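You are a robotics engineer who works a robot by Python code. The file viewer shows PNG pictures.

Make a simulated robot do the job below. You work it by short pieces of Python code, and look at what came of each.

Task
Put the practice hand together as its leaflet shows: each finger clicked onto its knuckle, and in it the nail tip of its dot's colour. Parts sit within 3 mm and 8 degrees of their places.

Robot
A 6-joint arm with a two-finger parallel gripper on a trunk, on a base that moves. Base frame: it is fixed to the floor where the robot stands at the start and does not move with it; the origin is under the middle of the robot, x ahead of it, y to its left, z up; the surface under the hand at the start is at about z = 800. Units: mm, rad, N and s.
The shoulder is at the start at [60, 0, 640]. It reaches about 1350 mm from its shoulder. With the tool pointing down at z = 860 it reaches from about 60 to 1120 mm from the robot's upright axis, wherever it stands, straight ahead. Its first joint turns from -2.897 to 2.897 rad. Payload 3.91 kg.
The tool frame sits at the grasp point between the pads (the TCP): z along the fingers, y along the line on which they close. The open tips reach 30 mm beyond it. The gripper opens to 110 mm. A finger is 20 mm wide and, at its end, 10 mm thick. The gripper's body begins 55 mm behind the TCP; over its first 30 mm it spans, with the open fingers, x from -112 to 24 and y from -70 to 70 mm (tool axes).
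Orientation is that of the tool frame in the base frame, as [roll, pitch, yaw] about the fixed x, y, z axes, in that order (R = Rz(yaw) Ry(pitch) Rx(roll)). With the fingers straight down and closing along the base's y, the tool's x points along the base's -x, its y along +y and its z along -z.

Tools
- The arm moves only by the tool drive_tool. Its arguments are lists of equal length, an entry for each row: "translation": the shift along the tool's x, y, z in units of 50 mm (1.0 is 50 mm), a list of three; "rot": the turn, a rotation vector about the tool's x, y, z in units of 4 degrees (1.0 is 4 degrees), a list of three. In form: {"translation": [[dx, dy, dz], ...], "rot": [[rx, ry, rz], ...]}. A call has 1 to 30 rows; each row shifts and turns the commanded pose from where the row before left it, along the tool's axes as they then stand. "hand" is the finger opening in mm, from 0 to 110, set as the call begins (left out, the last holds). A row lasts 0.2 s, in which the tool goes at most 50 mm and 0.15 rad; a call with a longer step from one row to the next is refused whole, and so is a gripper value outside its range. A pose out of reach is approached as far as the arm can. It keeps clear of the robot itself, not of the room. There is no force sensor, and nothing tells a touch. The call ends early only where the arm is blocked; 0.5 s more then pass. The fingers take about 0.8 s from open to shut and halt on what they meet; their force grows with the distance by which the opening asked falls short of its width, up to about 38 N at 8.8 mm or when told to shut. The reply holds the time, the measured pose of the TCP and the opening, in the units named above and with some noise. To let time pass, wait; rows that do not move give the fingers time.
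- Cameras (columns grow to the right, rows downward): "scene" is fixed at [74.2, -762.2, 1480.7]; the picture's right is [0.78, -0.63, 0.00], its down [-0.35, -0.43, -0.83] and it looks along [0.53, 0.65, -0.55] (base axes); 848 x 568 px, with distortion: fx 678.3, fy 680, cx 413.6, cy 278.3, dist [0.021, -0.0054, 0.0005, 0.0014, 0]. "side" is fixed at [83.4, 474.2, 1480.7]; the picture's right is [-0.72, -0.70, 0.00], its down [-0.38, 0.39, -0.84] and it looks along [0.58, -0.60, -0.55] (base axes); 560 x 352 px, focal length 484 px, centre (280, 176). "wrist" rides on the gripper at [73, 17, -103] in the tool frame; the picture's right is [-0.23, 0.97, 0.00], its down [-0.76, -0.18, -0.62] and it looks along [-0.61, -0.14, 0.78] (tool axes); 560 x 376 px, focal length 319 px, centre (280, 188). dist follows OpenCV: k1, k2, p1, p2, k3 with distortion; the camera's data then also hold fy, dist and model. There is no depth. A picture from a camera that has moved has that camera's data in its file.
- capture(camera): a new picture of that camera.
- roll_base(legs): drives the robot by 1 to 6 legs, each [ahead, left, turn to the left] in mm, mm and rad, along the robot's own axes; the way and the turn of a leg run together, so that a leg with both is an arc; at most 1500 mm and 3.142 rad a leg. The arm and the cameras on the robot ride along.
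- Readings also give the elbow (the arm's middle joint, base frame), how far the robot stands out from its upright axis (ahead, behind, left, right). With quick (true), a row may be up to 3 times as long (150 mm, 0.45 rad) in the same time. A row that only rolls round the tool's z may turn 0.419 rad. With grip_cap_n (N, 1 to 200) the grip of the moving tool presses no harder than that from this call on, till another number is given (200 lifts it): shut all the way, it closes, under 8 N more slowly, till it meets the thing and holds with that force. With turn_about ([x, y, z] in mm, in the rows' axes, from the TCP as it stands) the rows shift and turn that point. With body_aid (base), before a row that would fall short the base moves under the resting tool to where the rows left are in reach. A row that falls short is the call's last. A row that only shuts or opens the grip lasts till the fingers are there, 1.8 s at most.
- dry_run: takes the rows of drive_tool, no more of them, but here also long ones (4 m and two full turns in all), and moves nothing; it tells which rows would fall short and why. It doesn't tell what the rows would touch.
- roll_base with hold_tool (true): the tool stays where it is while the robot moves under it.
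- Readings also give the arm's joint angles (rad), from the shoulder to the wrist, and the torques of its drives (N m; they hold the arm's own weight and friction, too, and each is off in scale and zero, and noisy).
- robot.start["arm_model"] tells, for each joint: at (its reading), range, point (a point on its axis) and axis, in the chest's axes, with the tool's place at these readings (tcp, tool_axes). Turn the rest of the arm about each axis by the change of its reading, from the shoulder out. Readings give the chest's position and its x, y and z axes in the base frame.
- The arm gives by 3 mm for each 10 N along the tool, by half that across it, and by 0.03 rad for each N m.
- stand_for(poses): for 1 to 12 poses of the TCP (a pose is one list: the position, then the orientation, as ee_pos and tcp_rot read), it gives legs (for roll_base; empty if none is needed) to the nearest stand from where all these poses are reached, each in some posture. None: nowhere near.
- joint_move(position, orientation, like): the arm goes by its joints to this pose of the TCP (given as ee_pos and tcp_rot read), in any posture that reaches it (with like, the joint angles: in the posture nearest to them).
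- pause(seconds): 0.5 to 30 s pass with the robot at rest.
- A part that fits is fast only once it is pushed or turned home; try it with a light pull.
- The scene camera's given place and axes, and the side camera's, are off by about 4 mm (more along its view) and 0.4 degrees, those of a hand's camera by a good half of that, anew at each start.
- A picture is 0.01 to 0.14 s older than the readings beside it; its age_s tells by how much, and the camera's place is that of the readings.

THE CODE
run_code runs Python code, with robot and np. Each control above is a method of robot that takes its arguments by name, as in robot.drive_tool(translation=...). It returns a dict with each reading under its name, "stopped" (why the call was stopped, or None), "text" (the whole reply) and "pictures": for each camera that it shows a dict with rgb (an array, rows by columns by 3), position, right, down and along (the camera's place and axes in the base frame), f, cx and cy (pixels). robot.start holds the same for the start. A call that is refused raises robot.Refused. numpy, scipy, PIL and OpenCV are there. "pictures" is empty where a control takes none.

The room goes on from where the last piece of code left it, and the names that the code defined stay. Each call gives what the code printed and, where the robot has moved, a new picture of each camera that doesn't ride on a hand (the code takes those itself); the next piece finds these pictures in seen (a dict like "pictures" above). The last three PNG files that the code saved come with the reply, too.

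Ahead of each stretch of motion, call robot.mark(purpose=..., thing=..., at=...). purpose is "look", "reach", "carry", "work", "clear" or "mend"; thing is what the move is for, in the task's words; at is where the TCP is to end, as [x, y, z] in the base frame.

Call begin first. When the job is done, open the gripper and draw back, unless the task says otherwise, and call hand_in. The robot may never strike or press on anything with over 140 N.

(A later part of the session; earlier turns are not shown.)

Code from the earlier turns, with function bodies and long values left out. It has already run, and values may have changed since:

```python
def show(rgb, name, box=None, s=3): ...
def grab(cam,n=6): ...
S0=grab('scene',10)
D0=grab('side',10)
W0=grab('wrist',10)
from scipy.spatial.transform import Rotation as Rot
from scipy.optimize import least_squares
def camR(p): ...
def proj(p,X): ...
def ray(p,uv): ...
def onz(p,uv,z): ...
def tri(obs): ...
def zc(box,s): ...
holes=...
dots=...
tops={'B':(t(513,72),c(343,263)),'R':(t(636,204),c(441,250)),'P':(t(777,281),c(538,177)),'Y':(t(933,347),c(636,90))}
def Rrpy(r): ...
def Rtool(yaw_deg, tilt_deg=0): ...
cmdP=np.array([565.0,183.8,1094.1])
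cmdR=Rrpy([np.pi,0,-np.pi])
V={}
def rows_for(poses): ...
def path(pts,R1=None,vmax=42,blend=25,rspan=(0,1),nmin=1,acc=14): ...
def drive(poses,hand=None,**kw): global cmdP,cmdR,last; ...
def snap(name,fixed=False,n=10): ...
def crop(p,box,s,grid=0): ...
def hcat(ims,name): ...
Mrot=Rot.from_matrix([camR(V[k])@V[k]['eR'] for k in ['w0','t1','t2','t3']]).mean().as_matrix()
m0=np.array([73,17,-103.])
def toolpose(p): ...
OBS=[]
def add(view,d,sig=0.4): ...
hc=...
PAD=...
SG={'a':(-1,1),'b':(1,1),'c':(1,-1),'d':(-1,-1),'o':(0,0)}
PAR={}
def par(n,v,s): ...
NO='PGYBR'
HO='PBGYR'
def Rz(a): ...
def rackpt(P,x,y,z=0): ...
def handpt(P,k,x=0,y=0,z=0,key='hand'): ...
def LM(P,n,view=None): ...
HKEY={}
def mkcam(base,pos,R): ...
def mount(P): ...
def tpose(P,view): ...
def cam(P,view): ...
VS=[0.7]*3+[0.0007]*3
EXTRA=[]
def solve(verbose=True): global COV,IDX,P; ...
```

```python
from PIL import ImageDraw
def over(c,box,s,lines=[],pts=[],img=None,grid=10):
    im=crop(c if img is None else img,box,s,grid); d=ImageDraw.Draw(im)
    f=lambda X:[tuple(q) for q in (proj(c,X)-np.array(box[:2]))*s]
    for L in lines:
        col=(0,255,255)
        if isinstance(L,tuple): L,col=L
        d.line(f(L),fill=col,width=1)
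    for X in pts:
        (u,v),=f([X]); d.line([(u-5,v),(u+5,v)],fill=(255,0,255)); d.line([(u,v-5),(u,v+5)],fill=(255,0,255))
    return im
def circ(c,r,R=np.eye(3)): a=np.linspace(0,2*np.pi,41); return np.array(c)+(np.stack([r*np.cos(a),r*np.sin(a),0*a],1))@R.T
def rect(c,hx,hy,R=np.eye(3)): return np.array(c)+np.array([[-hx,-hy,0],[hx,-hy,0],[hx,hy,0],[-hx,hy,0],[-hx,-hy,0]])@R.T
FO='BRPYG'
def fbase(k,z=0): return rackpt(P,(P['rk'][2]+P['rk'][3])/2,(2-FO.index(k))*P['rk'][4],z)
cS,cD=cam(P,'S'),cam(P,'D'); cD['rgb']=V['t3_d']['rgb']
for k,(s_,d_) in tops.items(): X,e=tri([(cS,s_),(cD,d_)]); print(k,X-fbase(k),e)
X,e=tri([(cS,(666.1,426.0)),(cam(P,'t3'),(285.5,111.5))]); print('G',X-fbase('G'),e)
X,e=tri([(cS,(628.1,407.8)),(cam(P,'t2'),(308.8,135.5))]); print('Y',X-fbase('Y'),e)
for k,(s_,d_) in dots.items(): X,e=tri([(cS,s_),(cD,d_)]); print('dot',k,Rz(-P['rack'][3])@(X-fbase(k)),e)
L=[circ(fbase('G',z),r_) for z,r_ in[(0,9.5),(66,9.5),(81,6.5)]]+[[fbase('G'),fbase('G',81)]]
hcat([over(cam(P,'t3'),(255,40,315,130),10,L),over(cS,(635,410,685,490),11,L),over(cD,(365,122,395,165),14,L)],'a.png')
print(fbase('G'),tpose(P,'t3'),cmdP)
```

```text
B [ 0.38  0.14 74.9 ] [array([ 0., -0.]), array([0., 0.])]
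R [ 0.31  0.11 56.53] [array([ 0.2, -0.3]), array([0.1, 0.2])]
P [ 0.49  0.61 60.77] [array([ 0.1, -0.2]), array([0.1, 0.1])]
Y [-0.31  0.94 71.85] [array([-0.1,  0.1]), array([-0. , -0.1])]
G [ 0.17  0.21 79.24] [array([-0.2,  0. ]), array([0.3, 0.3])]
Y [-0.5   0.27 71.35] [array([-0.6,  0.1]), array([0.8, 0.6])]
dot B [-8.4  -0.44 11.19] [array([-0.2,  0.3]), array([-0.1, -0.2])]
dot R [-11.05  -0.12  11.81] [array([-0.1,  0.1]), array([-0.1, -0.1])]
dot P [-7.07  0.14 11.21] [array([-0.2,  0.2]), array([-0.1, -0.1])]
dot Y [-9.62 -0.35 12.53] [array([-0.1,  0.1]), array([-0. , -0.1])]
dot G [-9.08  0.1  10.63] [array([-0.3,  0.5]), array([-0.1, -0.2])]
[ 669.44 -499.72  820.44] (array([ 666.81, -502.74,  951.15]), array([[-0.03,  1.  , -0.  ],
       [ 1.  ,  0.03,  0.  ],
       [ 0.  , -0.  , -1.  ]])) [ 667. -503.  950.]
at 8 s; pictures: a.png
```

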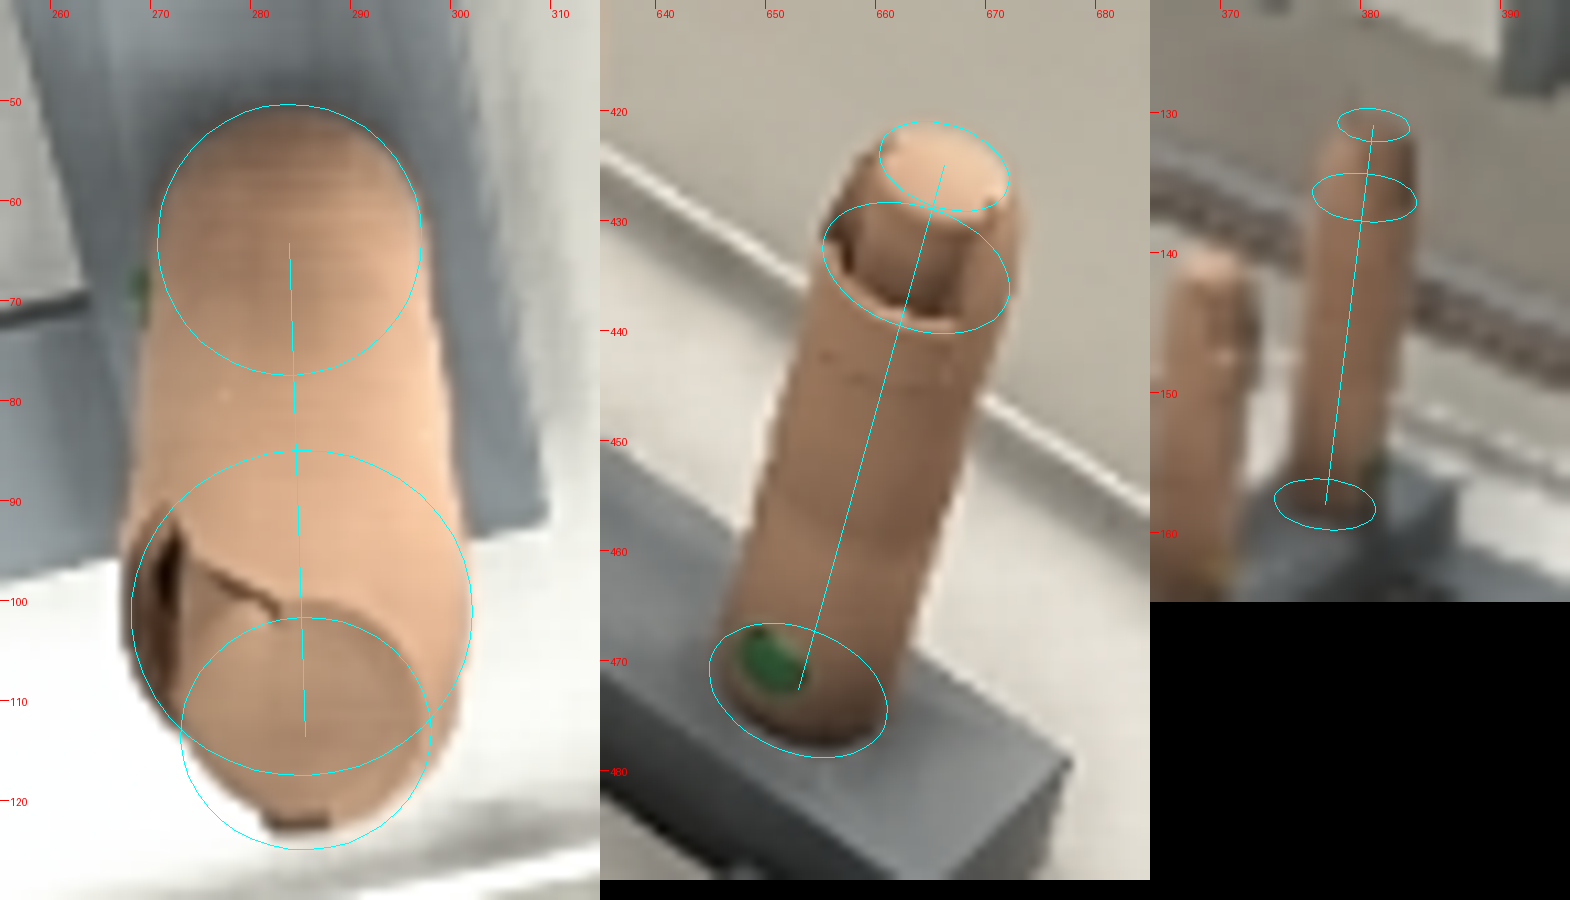

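```python
RK=Rtool(1.42)
robot.mark(purpose='reach',thing='middle finger (green dot)',at=[669.4,-500,888])
r=drive(path([[669.4,-500,930],[669.4,-500,887]],RK,vmax=25,blend=12))
p=snap('g1'); print(toolpose(p)[0])
L=[circ(fbase('G',z),r_) for z,r_ in[(0,9.5),(66,9.5),(79.5,6.5)]]+[[fbase('G'),fbase('G',79.5)]]
over(cam(P,'g1'),(150,0,420,260),5,L).save('a.png')
```

```text
n 4 t 8.9 stop None cmd [ 669.4 -500.   887. ] meas [668.4, -501.0, 887.2] err [-1.  -1.   0.2] rot err deg [0.23 0.04 0.2 ] w 44.4 tq [-0.37, -45.63, -0.31, -19.62, -0.13, 0.02, 0.01]
cam in tool (meas) [  72.99   15.89 -102.92]  (cmd) [  71.66   14.68 -103.4 ] along [-60.84 -14.13  78.1 ]
[ 667.24 -501.15  887.2 ]
at 9 s; pictures: scene, side, a.png
```

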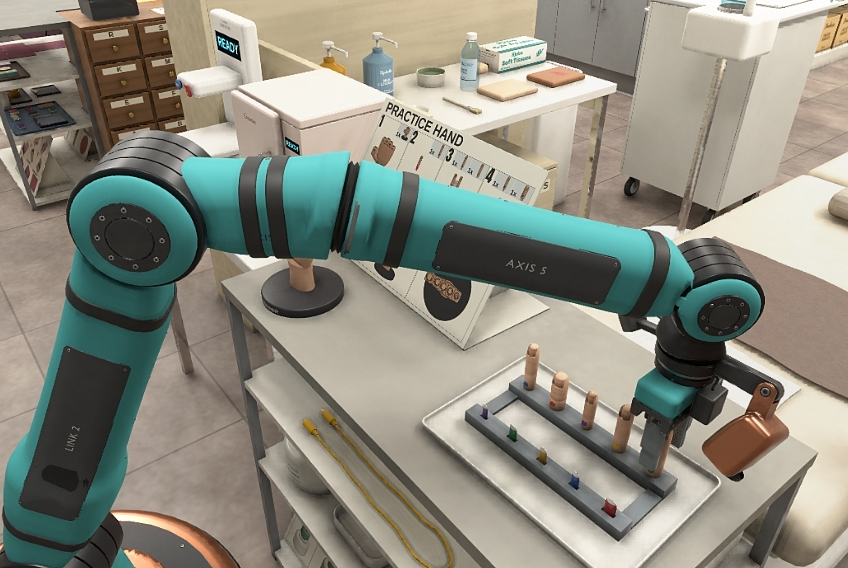

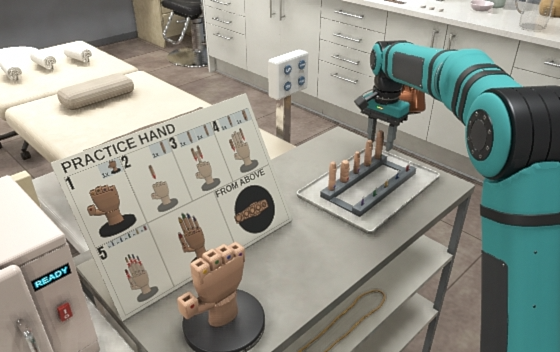

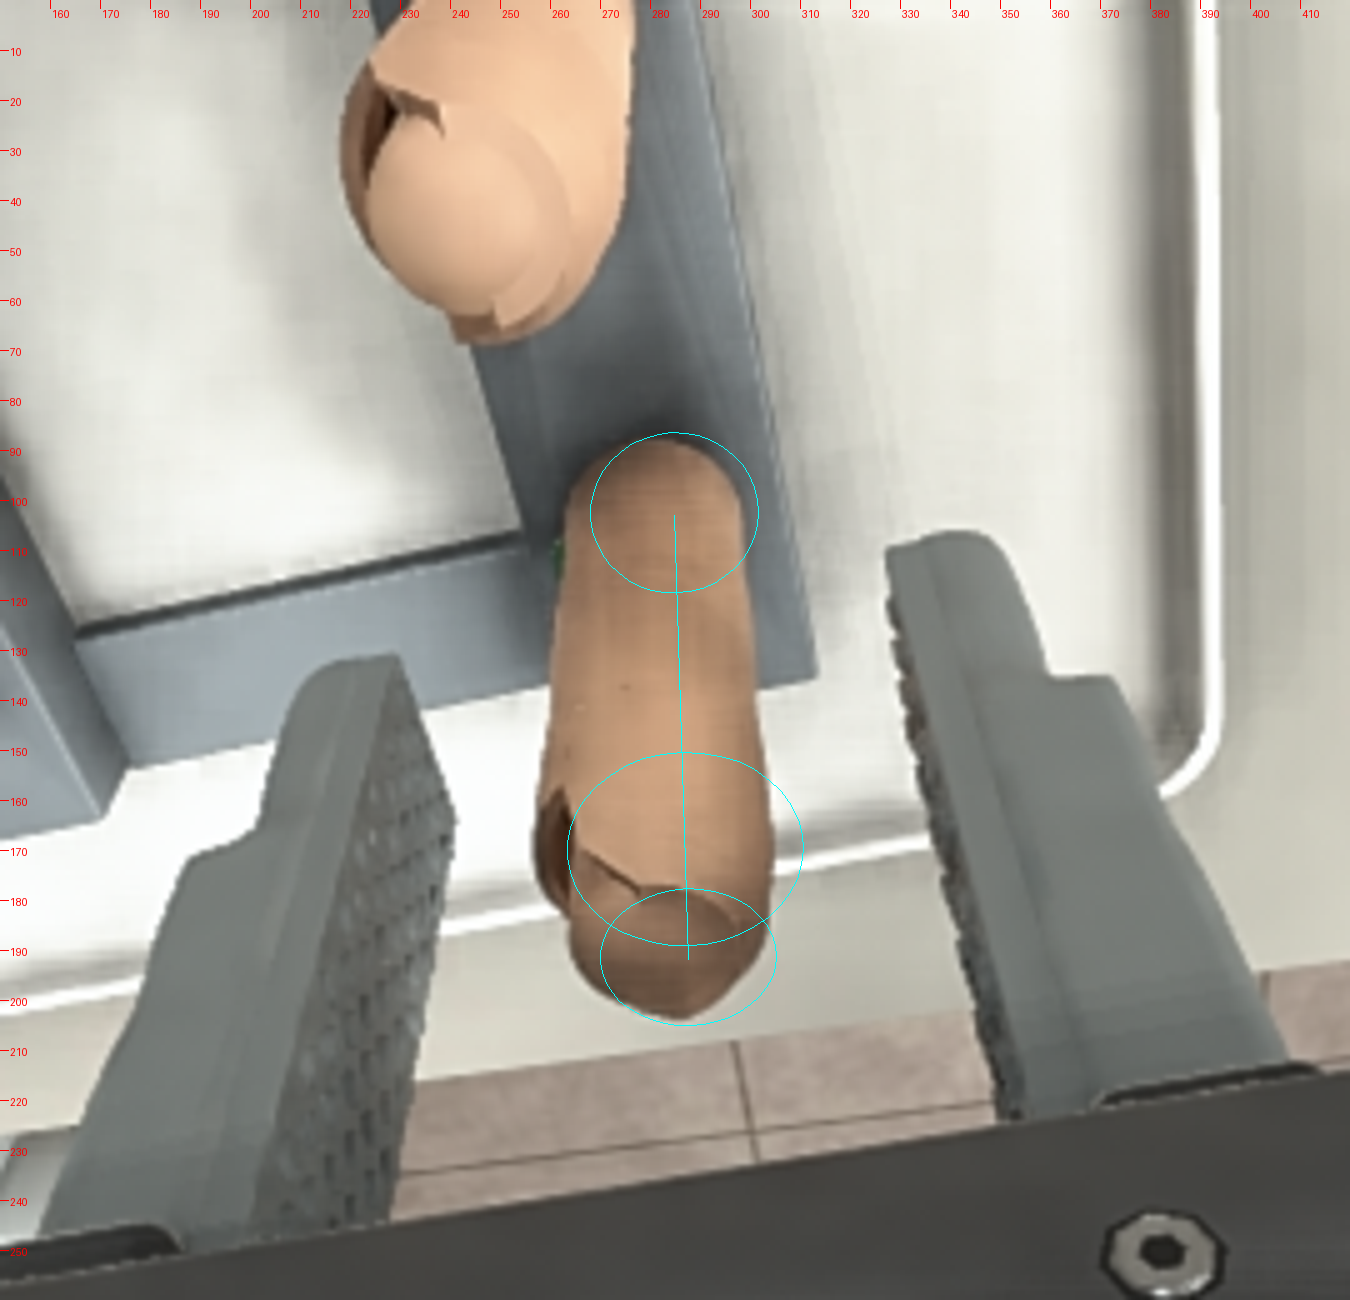

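```python
par('off',[0,0,1.5],1.5)
def tpose(P,view):
    p=V[view]; Pt=p['cmdP']+P['off']; Rt=Rot.from_matrix([p['eR'],toolpose(p)[1]]).mean().as_matrix() if 'Rm' not in p else p['Rm']; p['Rm']=Rt
    if 'v_'+view in P: d=P['v_'+view]; Pt=Pt+d[:3]; Rt=Rot.from_rotvec(d[3:]).as_matrix()@Rt
    return Pt,Rt
VS=[0.5]*3+[0.0005]*3
for k in list(PAR):
    if k[:2]=='v_': par(k,np.zeros(6),VS)
def meas_res(P):
    o=[]
    for k in P:
        if k[:2]=='v_':
            p=V[k[2:]]; Pt=tpose(P,k[2:])[0]; o+= [(Pt-p['ee'])/1.2,(Pt-toolpose(p)[0])/1.1]
    return np.concatenate(o)
EXTRA[:]=[meas_res]
add('g1',dict(f4=(313.7,135.4),n4=(170.3,163.5)))
solve()
hcat([over(cam(P,'g1'),(60,0,190,185),6,[rect(rackpt(P,0,0),P['rk'][1],P['rk'][0],Rz(P['rack'][3]))],[LM(P,'sR'+c_) for c_ in 'abcd']),over(cam(P,'g1'),(210,0,330,215),5,[circ(fbase('G',z),r_) for z,r_ in[(0,9.5),(66,9.5),(79.5,6.5)]])],'a.png')
Pt,Rt=tpose(P,'g1'); print(Pt,Rt.T@(fbase('G')-Pt))
```

```text
D rms 0.18 max n3 0.51 [0. 0. 0.]
S rms 0.2 max hPo 0.48 [0. 0. 0.]
g1 rms 0.29 max n4 0.51 [ 0.12 -0.66 -0.42]
t1 rms 0.22 max n2 0.77 [-1.   -0.12  0.53]
t2 rms 0.23 max sBb 0.47 [ 0.33 -0.38 -0.16]
t3 rms 0.32 max sRc 0.64 [ 0.17  0.91 -0.2 ]
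w0 rms 0.22 max hYc 0.47 [0.28 0.19 0.22]
pad [ 0.49 -0.2   0.28 -0.62 -0.77  0.32 -0.66 -0.13  0.09  0.45  0.51 -0.14]
dm [ 1.27 -0.24 -0.59] +- [0.51 0.43 0.89]
dr [-0.52  2.54  0.76] +- [2.2  2.44 1.68]
Sp [ 4.16  5.72 -4.19] +- [2.45 1.95 2.37]
Sr [-7.58 -3.01  0.53] +- [2.5  2.58 1.83]
Dp [ 2.63 -0.75 -0.34] +- [2.93 1.41 2.93]
Dr [-3.69  0.88  1.5 ] +- [2.67 2.26 3.23]
rack [ 576.12 -401.36  820.47    0.02] +- [0.49 0.56 1.14 0.  ]
rk [124.8   11.53  75.39 104.73  50.13   4.87] +- [0.23 0.14 0.28 0.29 0.1  0.14]
sw [10.94 13.92 13.31 13.16 16.54] +- [0.37 0.4  0.27 0.2  0.28]
hand [553.49 143.76  -0.05] +- [0.7  0.59 0.  ]
hy [-45.87 -22.83  -0.    23.23  52.76] +- [0.28 0.23 0.   0.22 0.34]
hz [957.42 966.38 970.26 965.36 912.36] +- [1.31 1.32 1.35 1.41 1.76]
hw [ 7.82  9.6  12.52 10.61 13.57  7.94] +- [0.31 0.3  0.29 0.29 0.33 0.13]
hxR [-0.17] +- [0.44]
pad [ 9.53 29.97  0.54] +- [0.15 0.66 0.21]
off [-0.87 -0.52  1.21] +- [0.41 0.41 0.41]
[ 668.65 -501.18  887.79] [ 1.42 -0.08 67.33]
at 9 s; pictures: a.png
```

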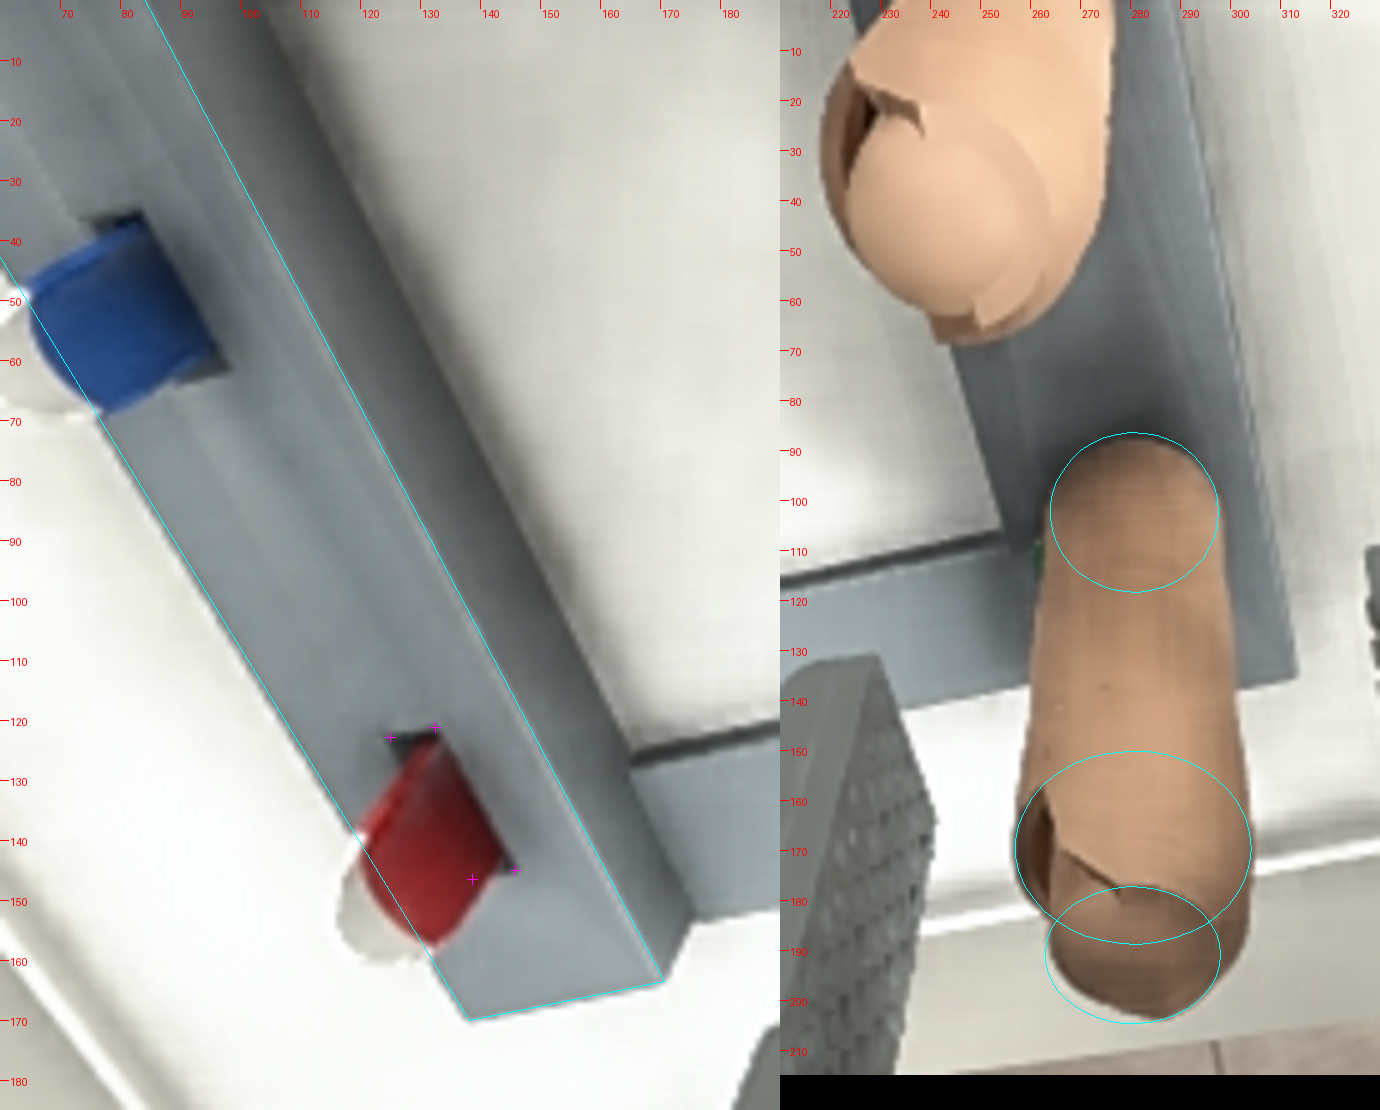

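```python
add('g1',dict(n3=(138.0,170.2),sRa=(124.6,122.4),sRb=(132.6,121.6),sRc=(146.4,145.4),sBa=(74.4,36.3),sBb=(83.4,34.8),sBc=(98.4,61.4)))
def hold(n=1): return [(cmdP.copy(),cmdR.copy())]*n
r=drive(hold(1),hand=0)
p=snap('g2')
hcat([crop(V['g1'],(220,70,340,220),6,10),crop(V['g2'],(220,70,340,220),6,10)],'a.png')
```

```text
n 1 t 9.4 stop None cmd [ 669.4 -500.   887. ] meas [668.6, -501.3, 887.3] err [-0.8 -1.3  0.3] rot err deg [0.23 0.1  0.2 ] w 18.7 tq [0.1, -45.84, -0.55, -19.94, -0.16, 0.1, -0.04]
cam in tool (meas) [  72.99   15.89 -103.03]  (cmd) [  71.35   14.97 -103.6 ] along [-60.74 -14.14  78.16]
at 9 s; pictures: scene, side, a.png
```

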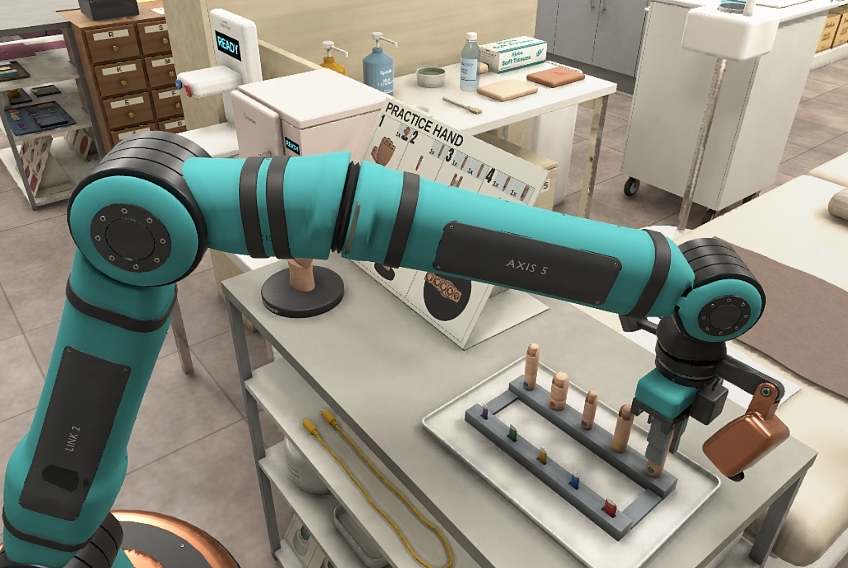

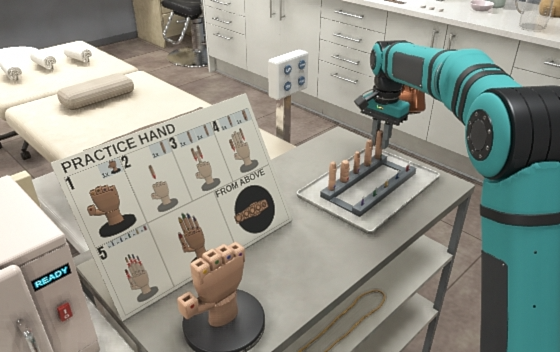

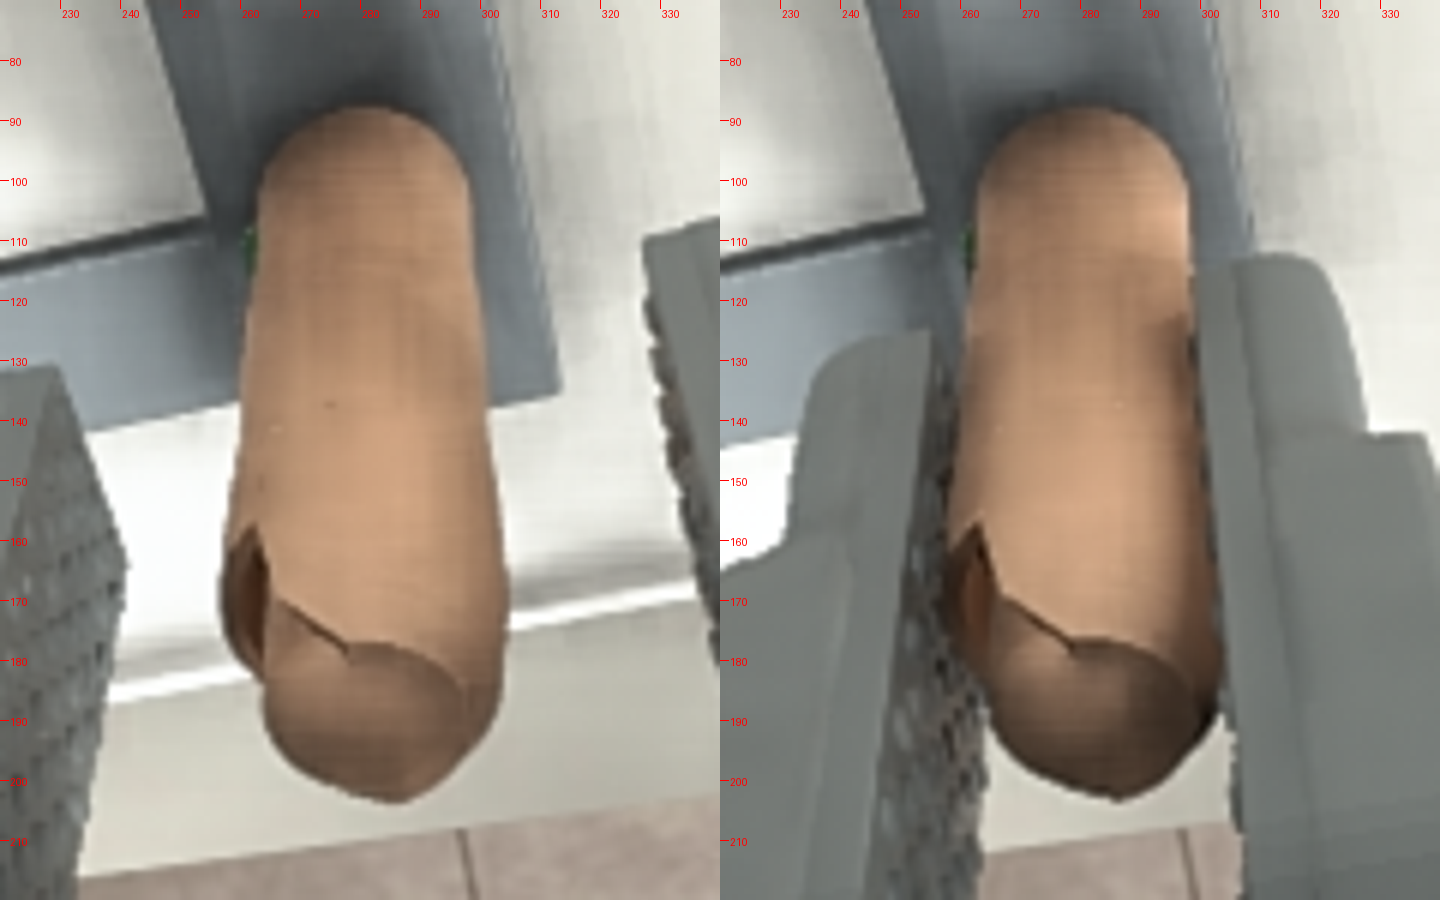

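```python
print(np.degrees(P['rack'][3]),np.degrees(P['hand'][2]))
RH=Rtool(np.degrees(P['hand'][2])+0.2)
inh=np.array([1.42,-0.08,67.33])
tgt=handpt(P,'G')-RH@inh-P['off']; print(tgt)
robot.mark(purpose='carry',thing='middle finger (green dot) to its knuckle',at=tgt.round().tolist())
ps=path([[669.4,-500,1010],[tgt[0]+3,tgt[1]-40,1090],tgt+[0,0,40]],RH,vmax=45,blend=[45,30],rspan=(.15,.9),acc=12)
r=drive(ps)
p=snap('h1',True)
show(p['rgb'],'w.png',s=2.5)
```

```text
1.3187922564157923 -2.755505072407417
[ 554.38  142.86 1036.38]
n 21 t 14.9 stop None cmd [ 554.38  142.86 1076.38] meas [553.1, 143.1, 1078.2] err [-1.28  0.24  1.82] rot err deg [ 0.12  0.2  -0.07] w 18.7 tq [0.42, -18.32, -0.16, -19.58, -0.14, 0.08, -0.06]
cam in tool (meas) [  72.     17.35 -105.12]  (cmd) [  71.95   16.53 -107.02] along [-60.79 -14.1   78.14]
at 15 s; pictures: scene, side, w.png
```

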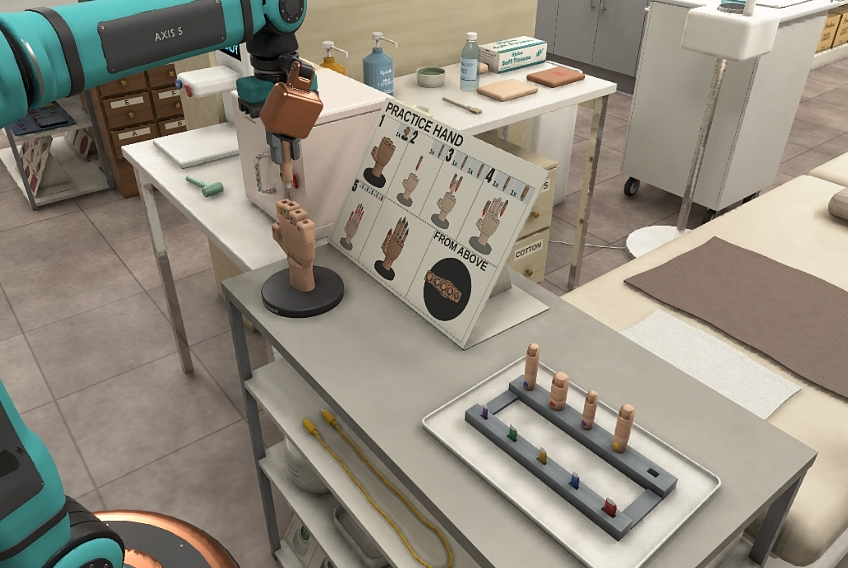

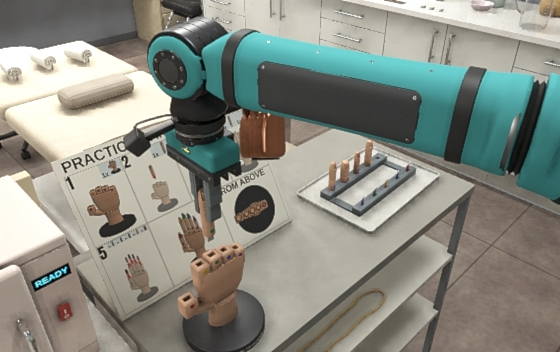

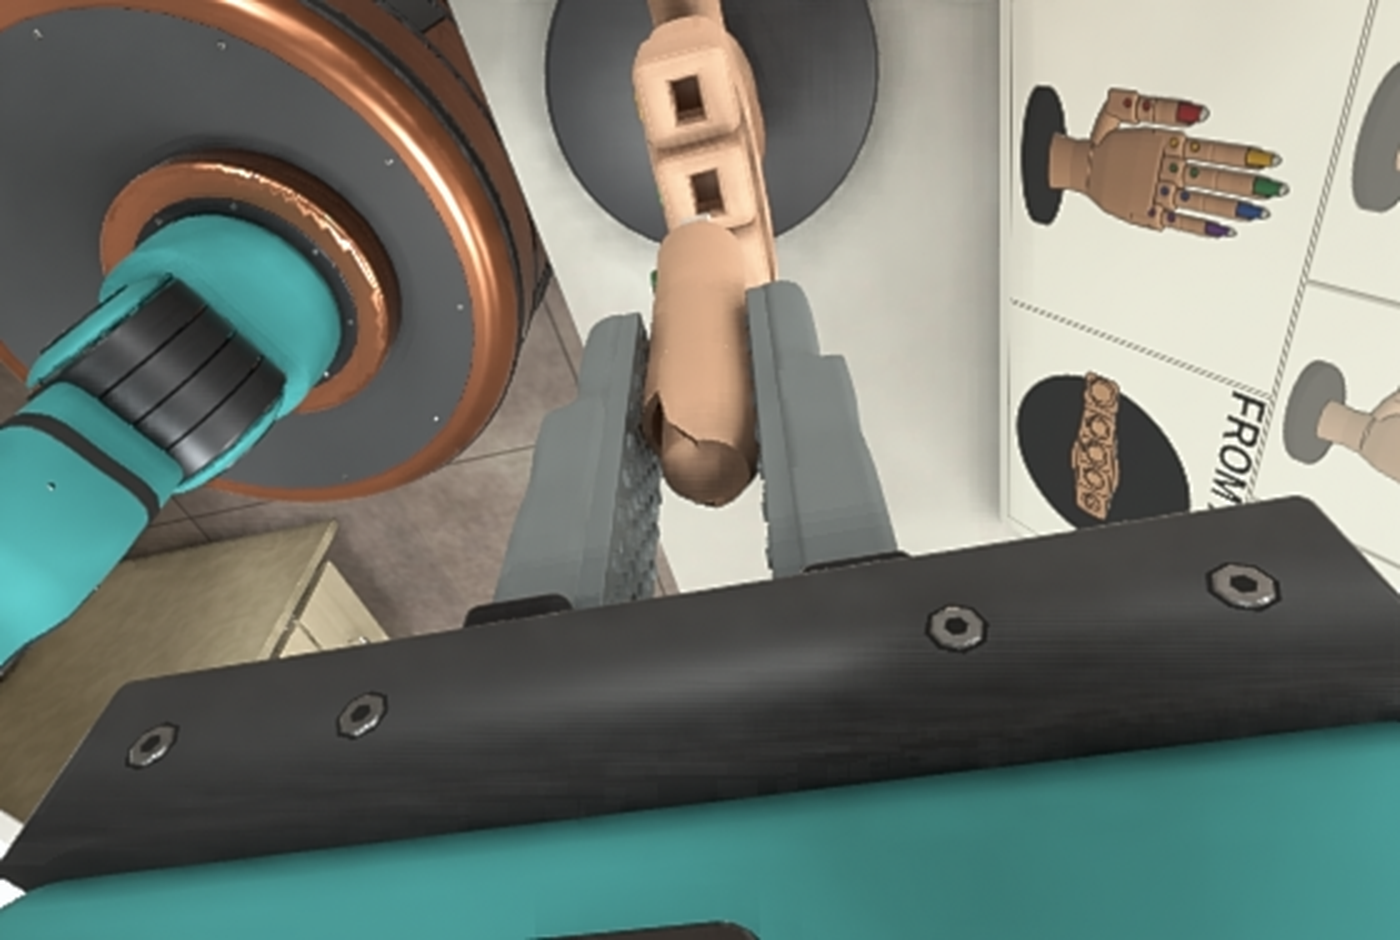

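```python
def socks(key='hand'): return [rect(handpt(P,k,key=key),P['hw'][5]/2,P['hw'][i]/2,Rz(P[key][2])) for i,k in enumerate(HO)]
hcat([crop(V['h1'],(250,20,310,110),12,10),crop(V['h1'],(400,25,530,105),6,10)],'a.png')
hcat([crop(V['h1_s'],(268,155,310,225),14,10),crop(V['h1_d'],(185,205,235,275),14,10)],'b.png')
hcat([crop(V['h1_s'],(640,460,670,485),14,10),over(cam(P,'h1'),(250,20,310,110),10,socks())],'c.png')
```

```text
at 15 s; pictures: a.png, b.png, c.png
```

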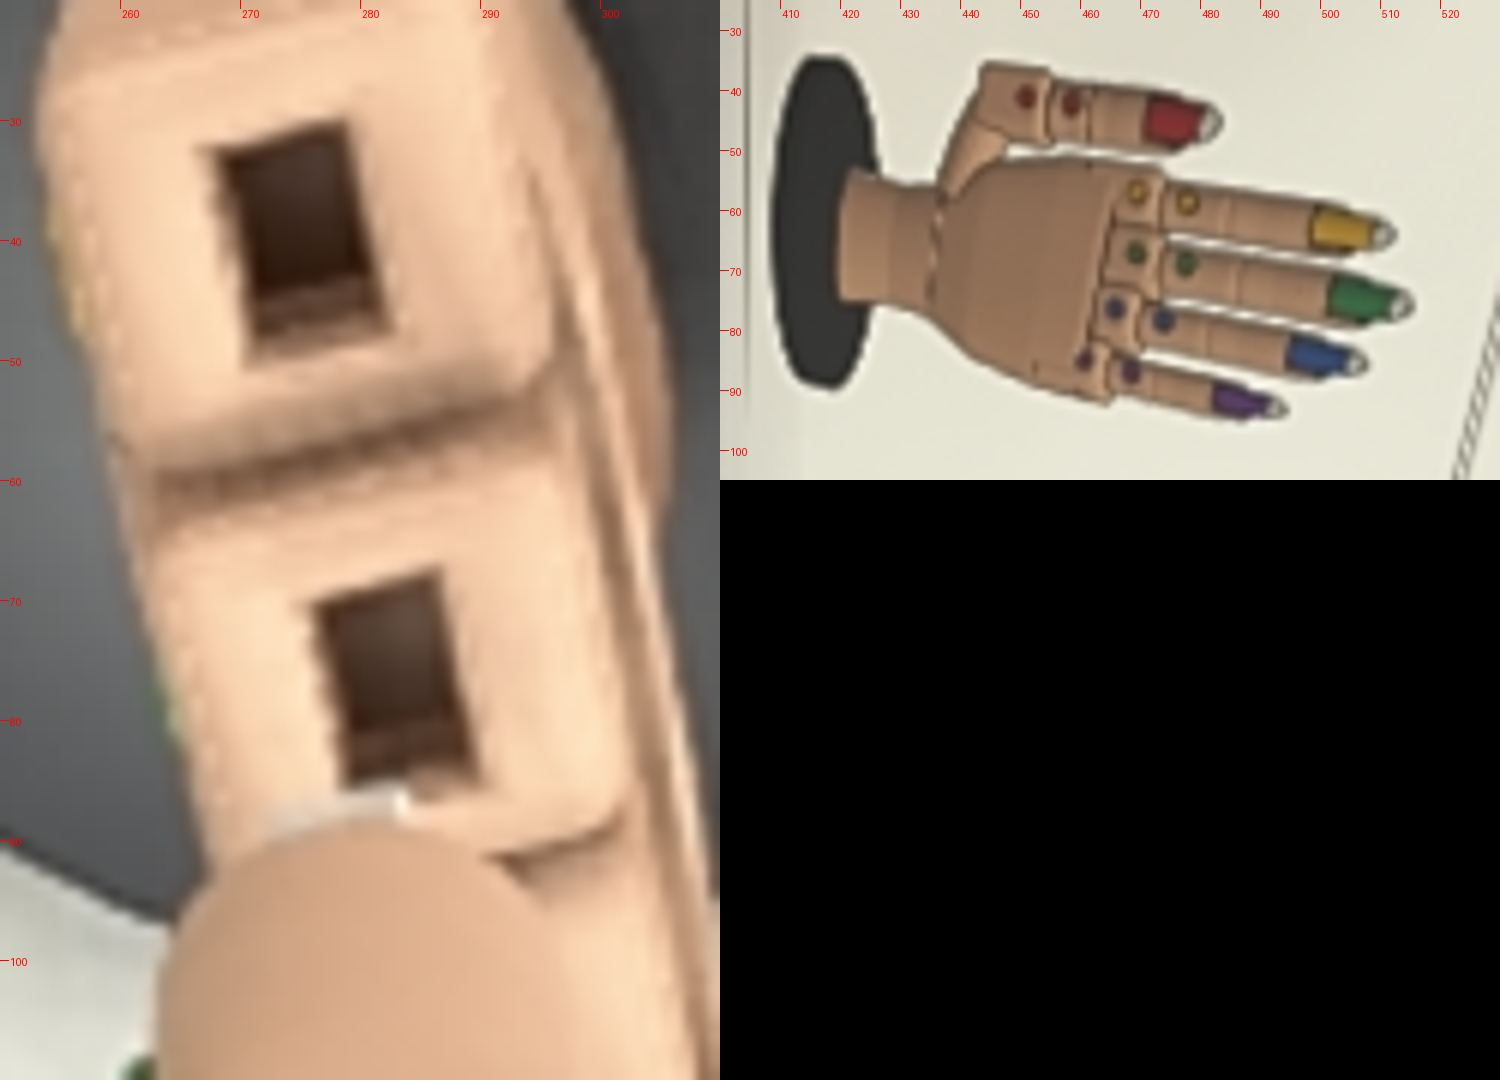

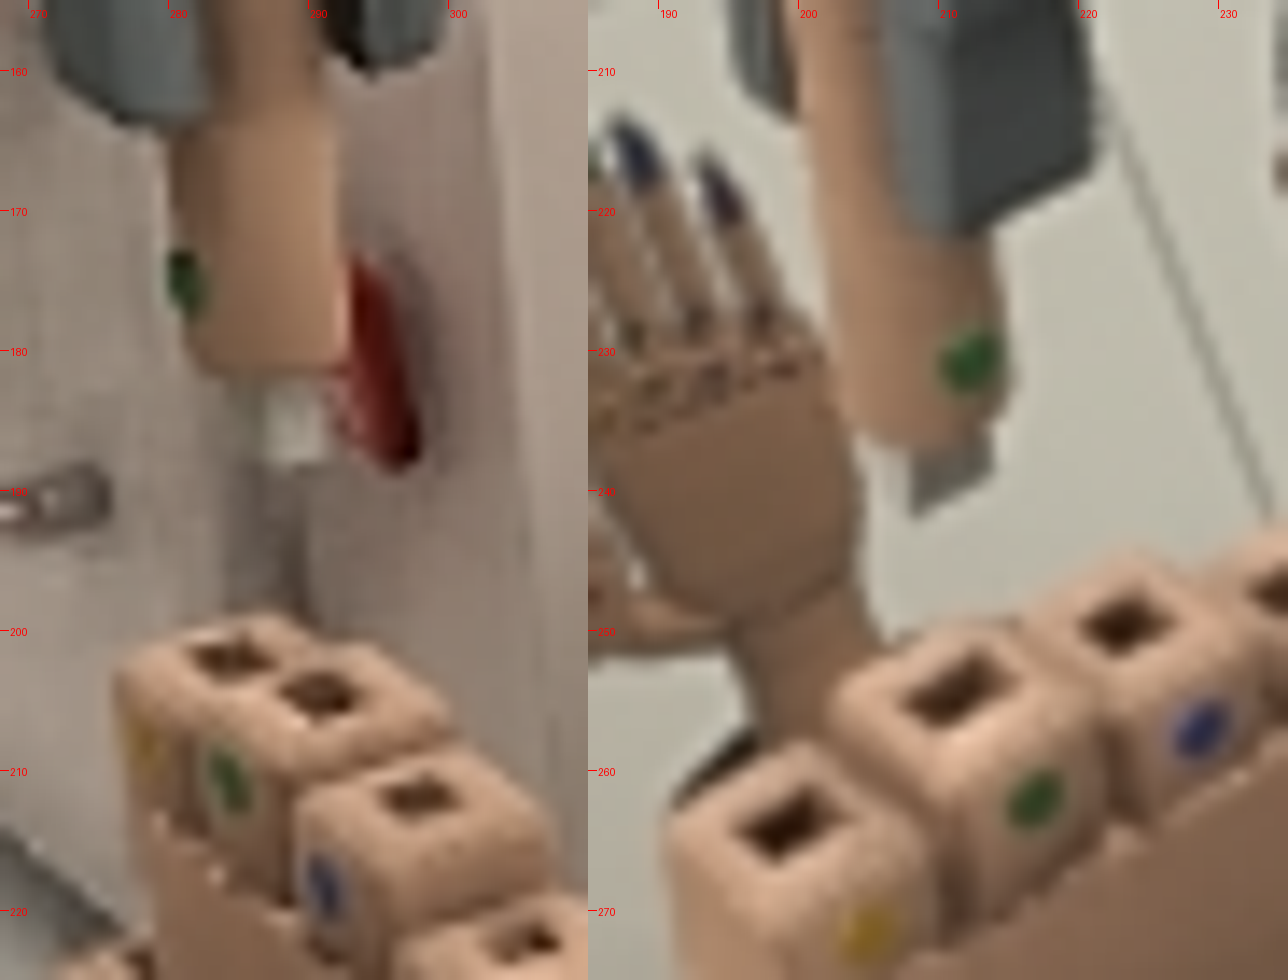

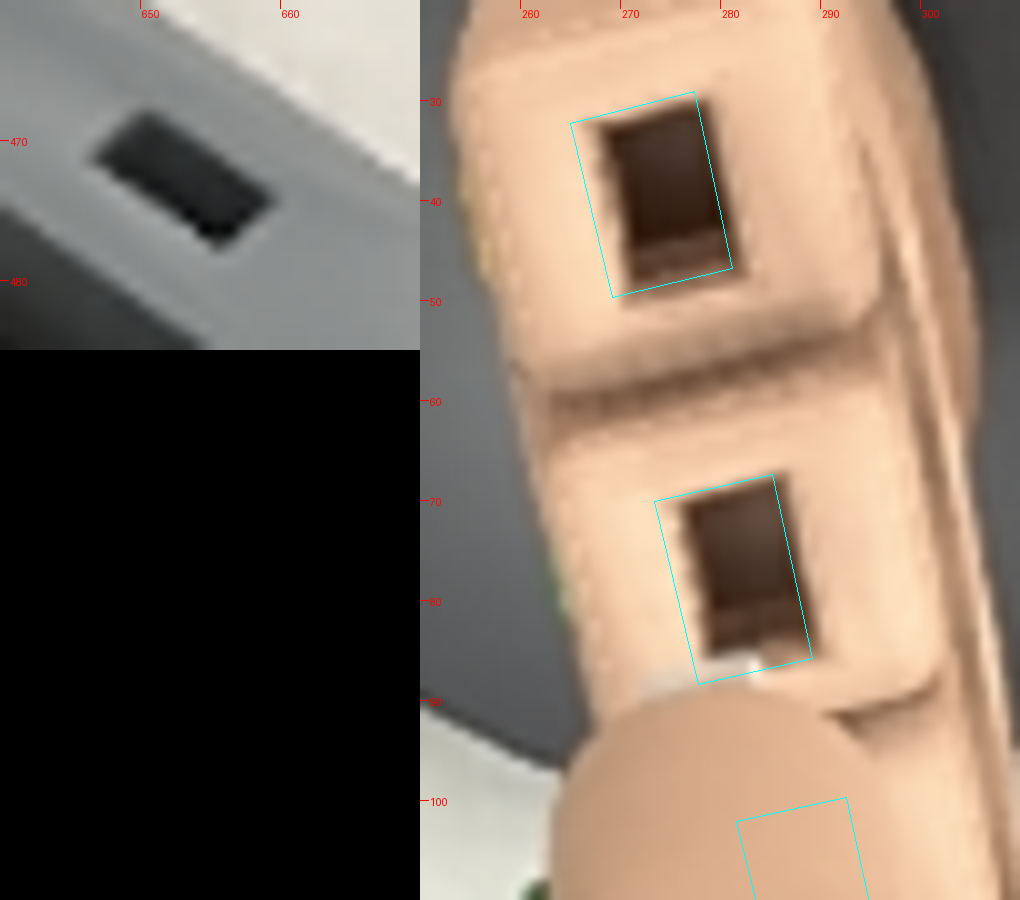

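```python
add('h1',dict(hYa=(266.4,32.2),hYb=(278.9,29.6),hYc=(282.8,47.4),hYd=(270.4,50.3),hGa=(275.0,70.2),hGb=(286.7,67.0),hGc=(290.8,85.7)),0.35)
par('pegG',[1.42,-0.08,80,6.5,11],[1,1,5,1,1])
_LM0=LM
def LM(P,n,view=None):
    if n[:3]=='peg':   # pegGa@view
        g=P[n[:4]]; sx,sy=SG[n[4]]; Pt,Rt=tpose(P,n[6:]); return Pt+Rt@(g[:3]+np.array([sy*g[4]/2,sx*g[3]/2,0]))
    if n[0]=='r' and len(n)==3:
        sx,sy=SG[n[2]]; g=P['rh'+n[1]]; return rackpt(P,(P['rk'][2]+P['rk'][3])/2+sx*g[0]/2,(2-FO.index(n[1]))*P['rk'][4]+sy*g[1]/2)
    return _LM0(P,n,view)
par('rhG',[8,13],2)
add('S',dict(rGa=(646.3,471.3),rGb=(650.5,467.6),rGc=(659.8,474.2),rGd=(655.6,478.1)))
add('h1',{'pegGa@h1':(272.6,87.6),'pegGb@h1':(283.6,84.8)},0.5)
add('D',{'pegGa@h1':(208.4,242.1),'pegGd@h1':(214.1,238.9)})
add('S',{'pegGd@h1':(287.1,188.3),'pegGc@h1':(291.2,187.9)},0.5)
solve()
Pt,Rt=tpose(P,'h1'); print('peg-socket',LM(P,'pegGo@h1')-handpt(P,'G'),np.degrees(P['hand'][2]),np.degrees(P['rack'][3]))
Pt,Rt=tpose(P,'g1'); print(Rt.T@(fbase('G')-Pt),Rt.T@(fbase('G',-13)-Pt))
```

```text
D rms 0.18 max n3 0.47 [0. 0. 0.]
S rms 0.21 max pegGd@h1 0.48 [0. 0. 0.]
g1 rms 0.3 max sRa 0.54 [ 0.14 -0.65 -0.54]
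h1 rms 0.18 max hYd 0.3 [-0.29  0.32  0.47]
t1 rms 0.23 max n2 0.73 [-0.92 -0.23  0.4 ]
t2 rms 0.24 max sBb 0.49 [ 0.36 -0.4  -0.24]
t3 rms 0.31 max sRb 0.57 [ 0.16  0.94 -0.25]
w0 rms 0.23 max hYd 0.58 [ 0.45 -0.03  0.17]
pad [ 0.58 -0.2   0.37 -0.66 -0.77  0.31 -0.69 -0.09  0.07  0.44  0.68 -0.2 ]
dm [ 1.18 -0.24 -0.26] +- [0.45 0.39 0.8 ]
dr [0.03 2.83 0.53] +- [1.96 2.21 1.52]
Sp [ 4.55  6.43 -4.21] +- [2.26 1.72 2.2 ]
Sr [-6.98 -3.52  0.2 ] +- [2.29 2.28 1.61]
Dp [ 3.33 -0.4  -0.69] +- [2.86 1.07 2.86]
Dr [-3.94  0.07  1.77] +- [2.58 2.17 3.16]
rack [ 576.1  -401.52  820.61    0.02] +- [0.44 0.47 1.01 0.  ]
rk [124.69  11.56  75.33 104.66  50.11   4.91] +- [0.21 0.12 0.26 0.25 0.09 0.11]
sw [10.94 13.91 13.31 13.22 16.71] +- [0.37 0.4  0.26 0.15 0.2 ]
hand [553.88 143.45  -0.05] +- [0.44 0.47 0.  ]
hy [-45.96 -22.89  -0.    23.16  52.77] +- [0.26 0.22 0.   0.17 0.31]
hz [957.08 966.06 969.9  965.21 911.96] +- [1.07 1.07 1.08 1.12 1.53]
hw [ 7.83  9.61 12.58 10.78 13.58  7.98] +- [0.31 0.3  0.21 0.17 0.33 0.11]
hxR [-0.06] +- [0.41]
pad [ 9.5  29.98  0.47] +- [0.15 0.65 0.18]
off [-0.92 -0.49  1.49] +- [0.38 0.37 0.38]
pegG [ 1.97 -0.38 76.9   6.61 11.07] +- [0.42 0.24 1.09 0.35 0.54]
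rhG [ 8.99 13.15] +- [0.61 0.45]
peg-socket [-1.26  1.37 31.54] -2.7053549859538446 1.3038725228026462
[ 1.26 -0.17 67.35] [ 1.21 -0.16 80.35]
at 15 s; pictures: none, as the robot has not moved
```

```python
r=drive(path([cmdP+[1.2,-1.05,-14],cmdP+[1.2,-1.05,-28.5]],vmax=15,blend=5,acc=8))
p=snap('h2',True)
def pegrect(k,view):
    return [LM(P,'peg'+k+c_+'@'+view) for c_ in 'abcda']
cS,cD=cam(P,'S'),cam(P,'D')
hcat([crop(V['h2'],(245,35,310,125),11,10),over(cam(P,'h2'),(245,35,310,125),11,socks()+[(pegrect('G','h2'),(255,0,0))])],'a.png')
hcat([over(cS,(272,180,310,220),18,socks()+[(pegrect('G','h2'),(255,0,0))],img=V['h2_s']),over(cD,(190,232,230,272),18,socks()+[(pegrect('G','h2'),(255,0,0))],img=V['h2_d'])],'b.png')
```

```text
n 4 t 16.3 stop None cmd [ 555.58  141.81 1047.88] meas [554.0, 140.6, 1048.1] err [-1.58 -1.21  0.22] rot err deg [ 0.01  0.21 -0.07] w 18.7 tq [-0.37, -18.03, -0.21, -20.1, -0.16, 0.17, -0.03]
cam in tool (meas) [  74.37   16.94 -104.26]  (cmd) [  73.07   15.88 -104.42] along [-60.55 -13.97  78.34]
at 16 s; pictures: scene, side, a.png, b.png
```

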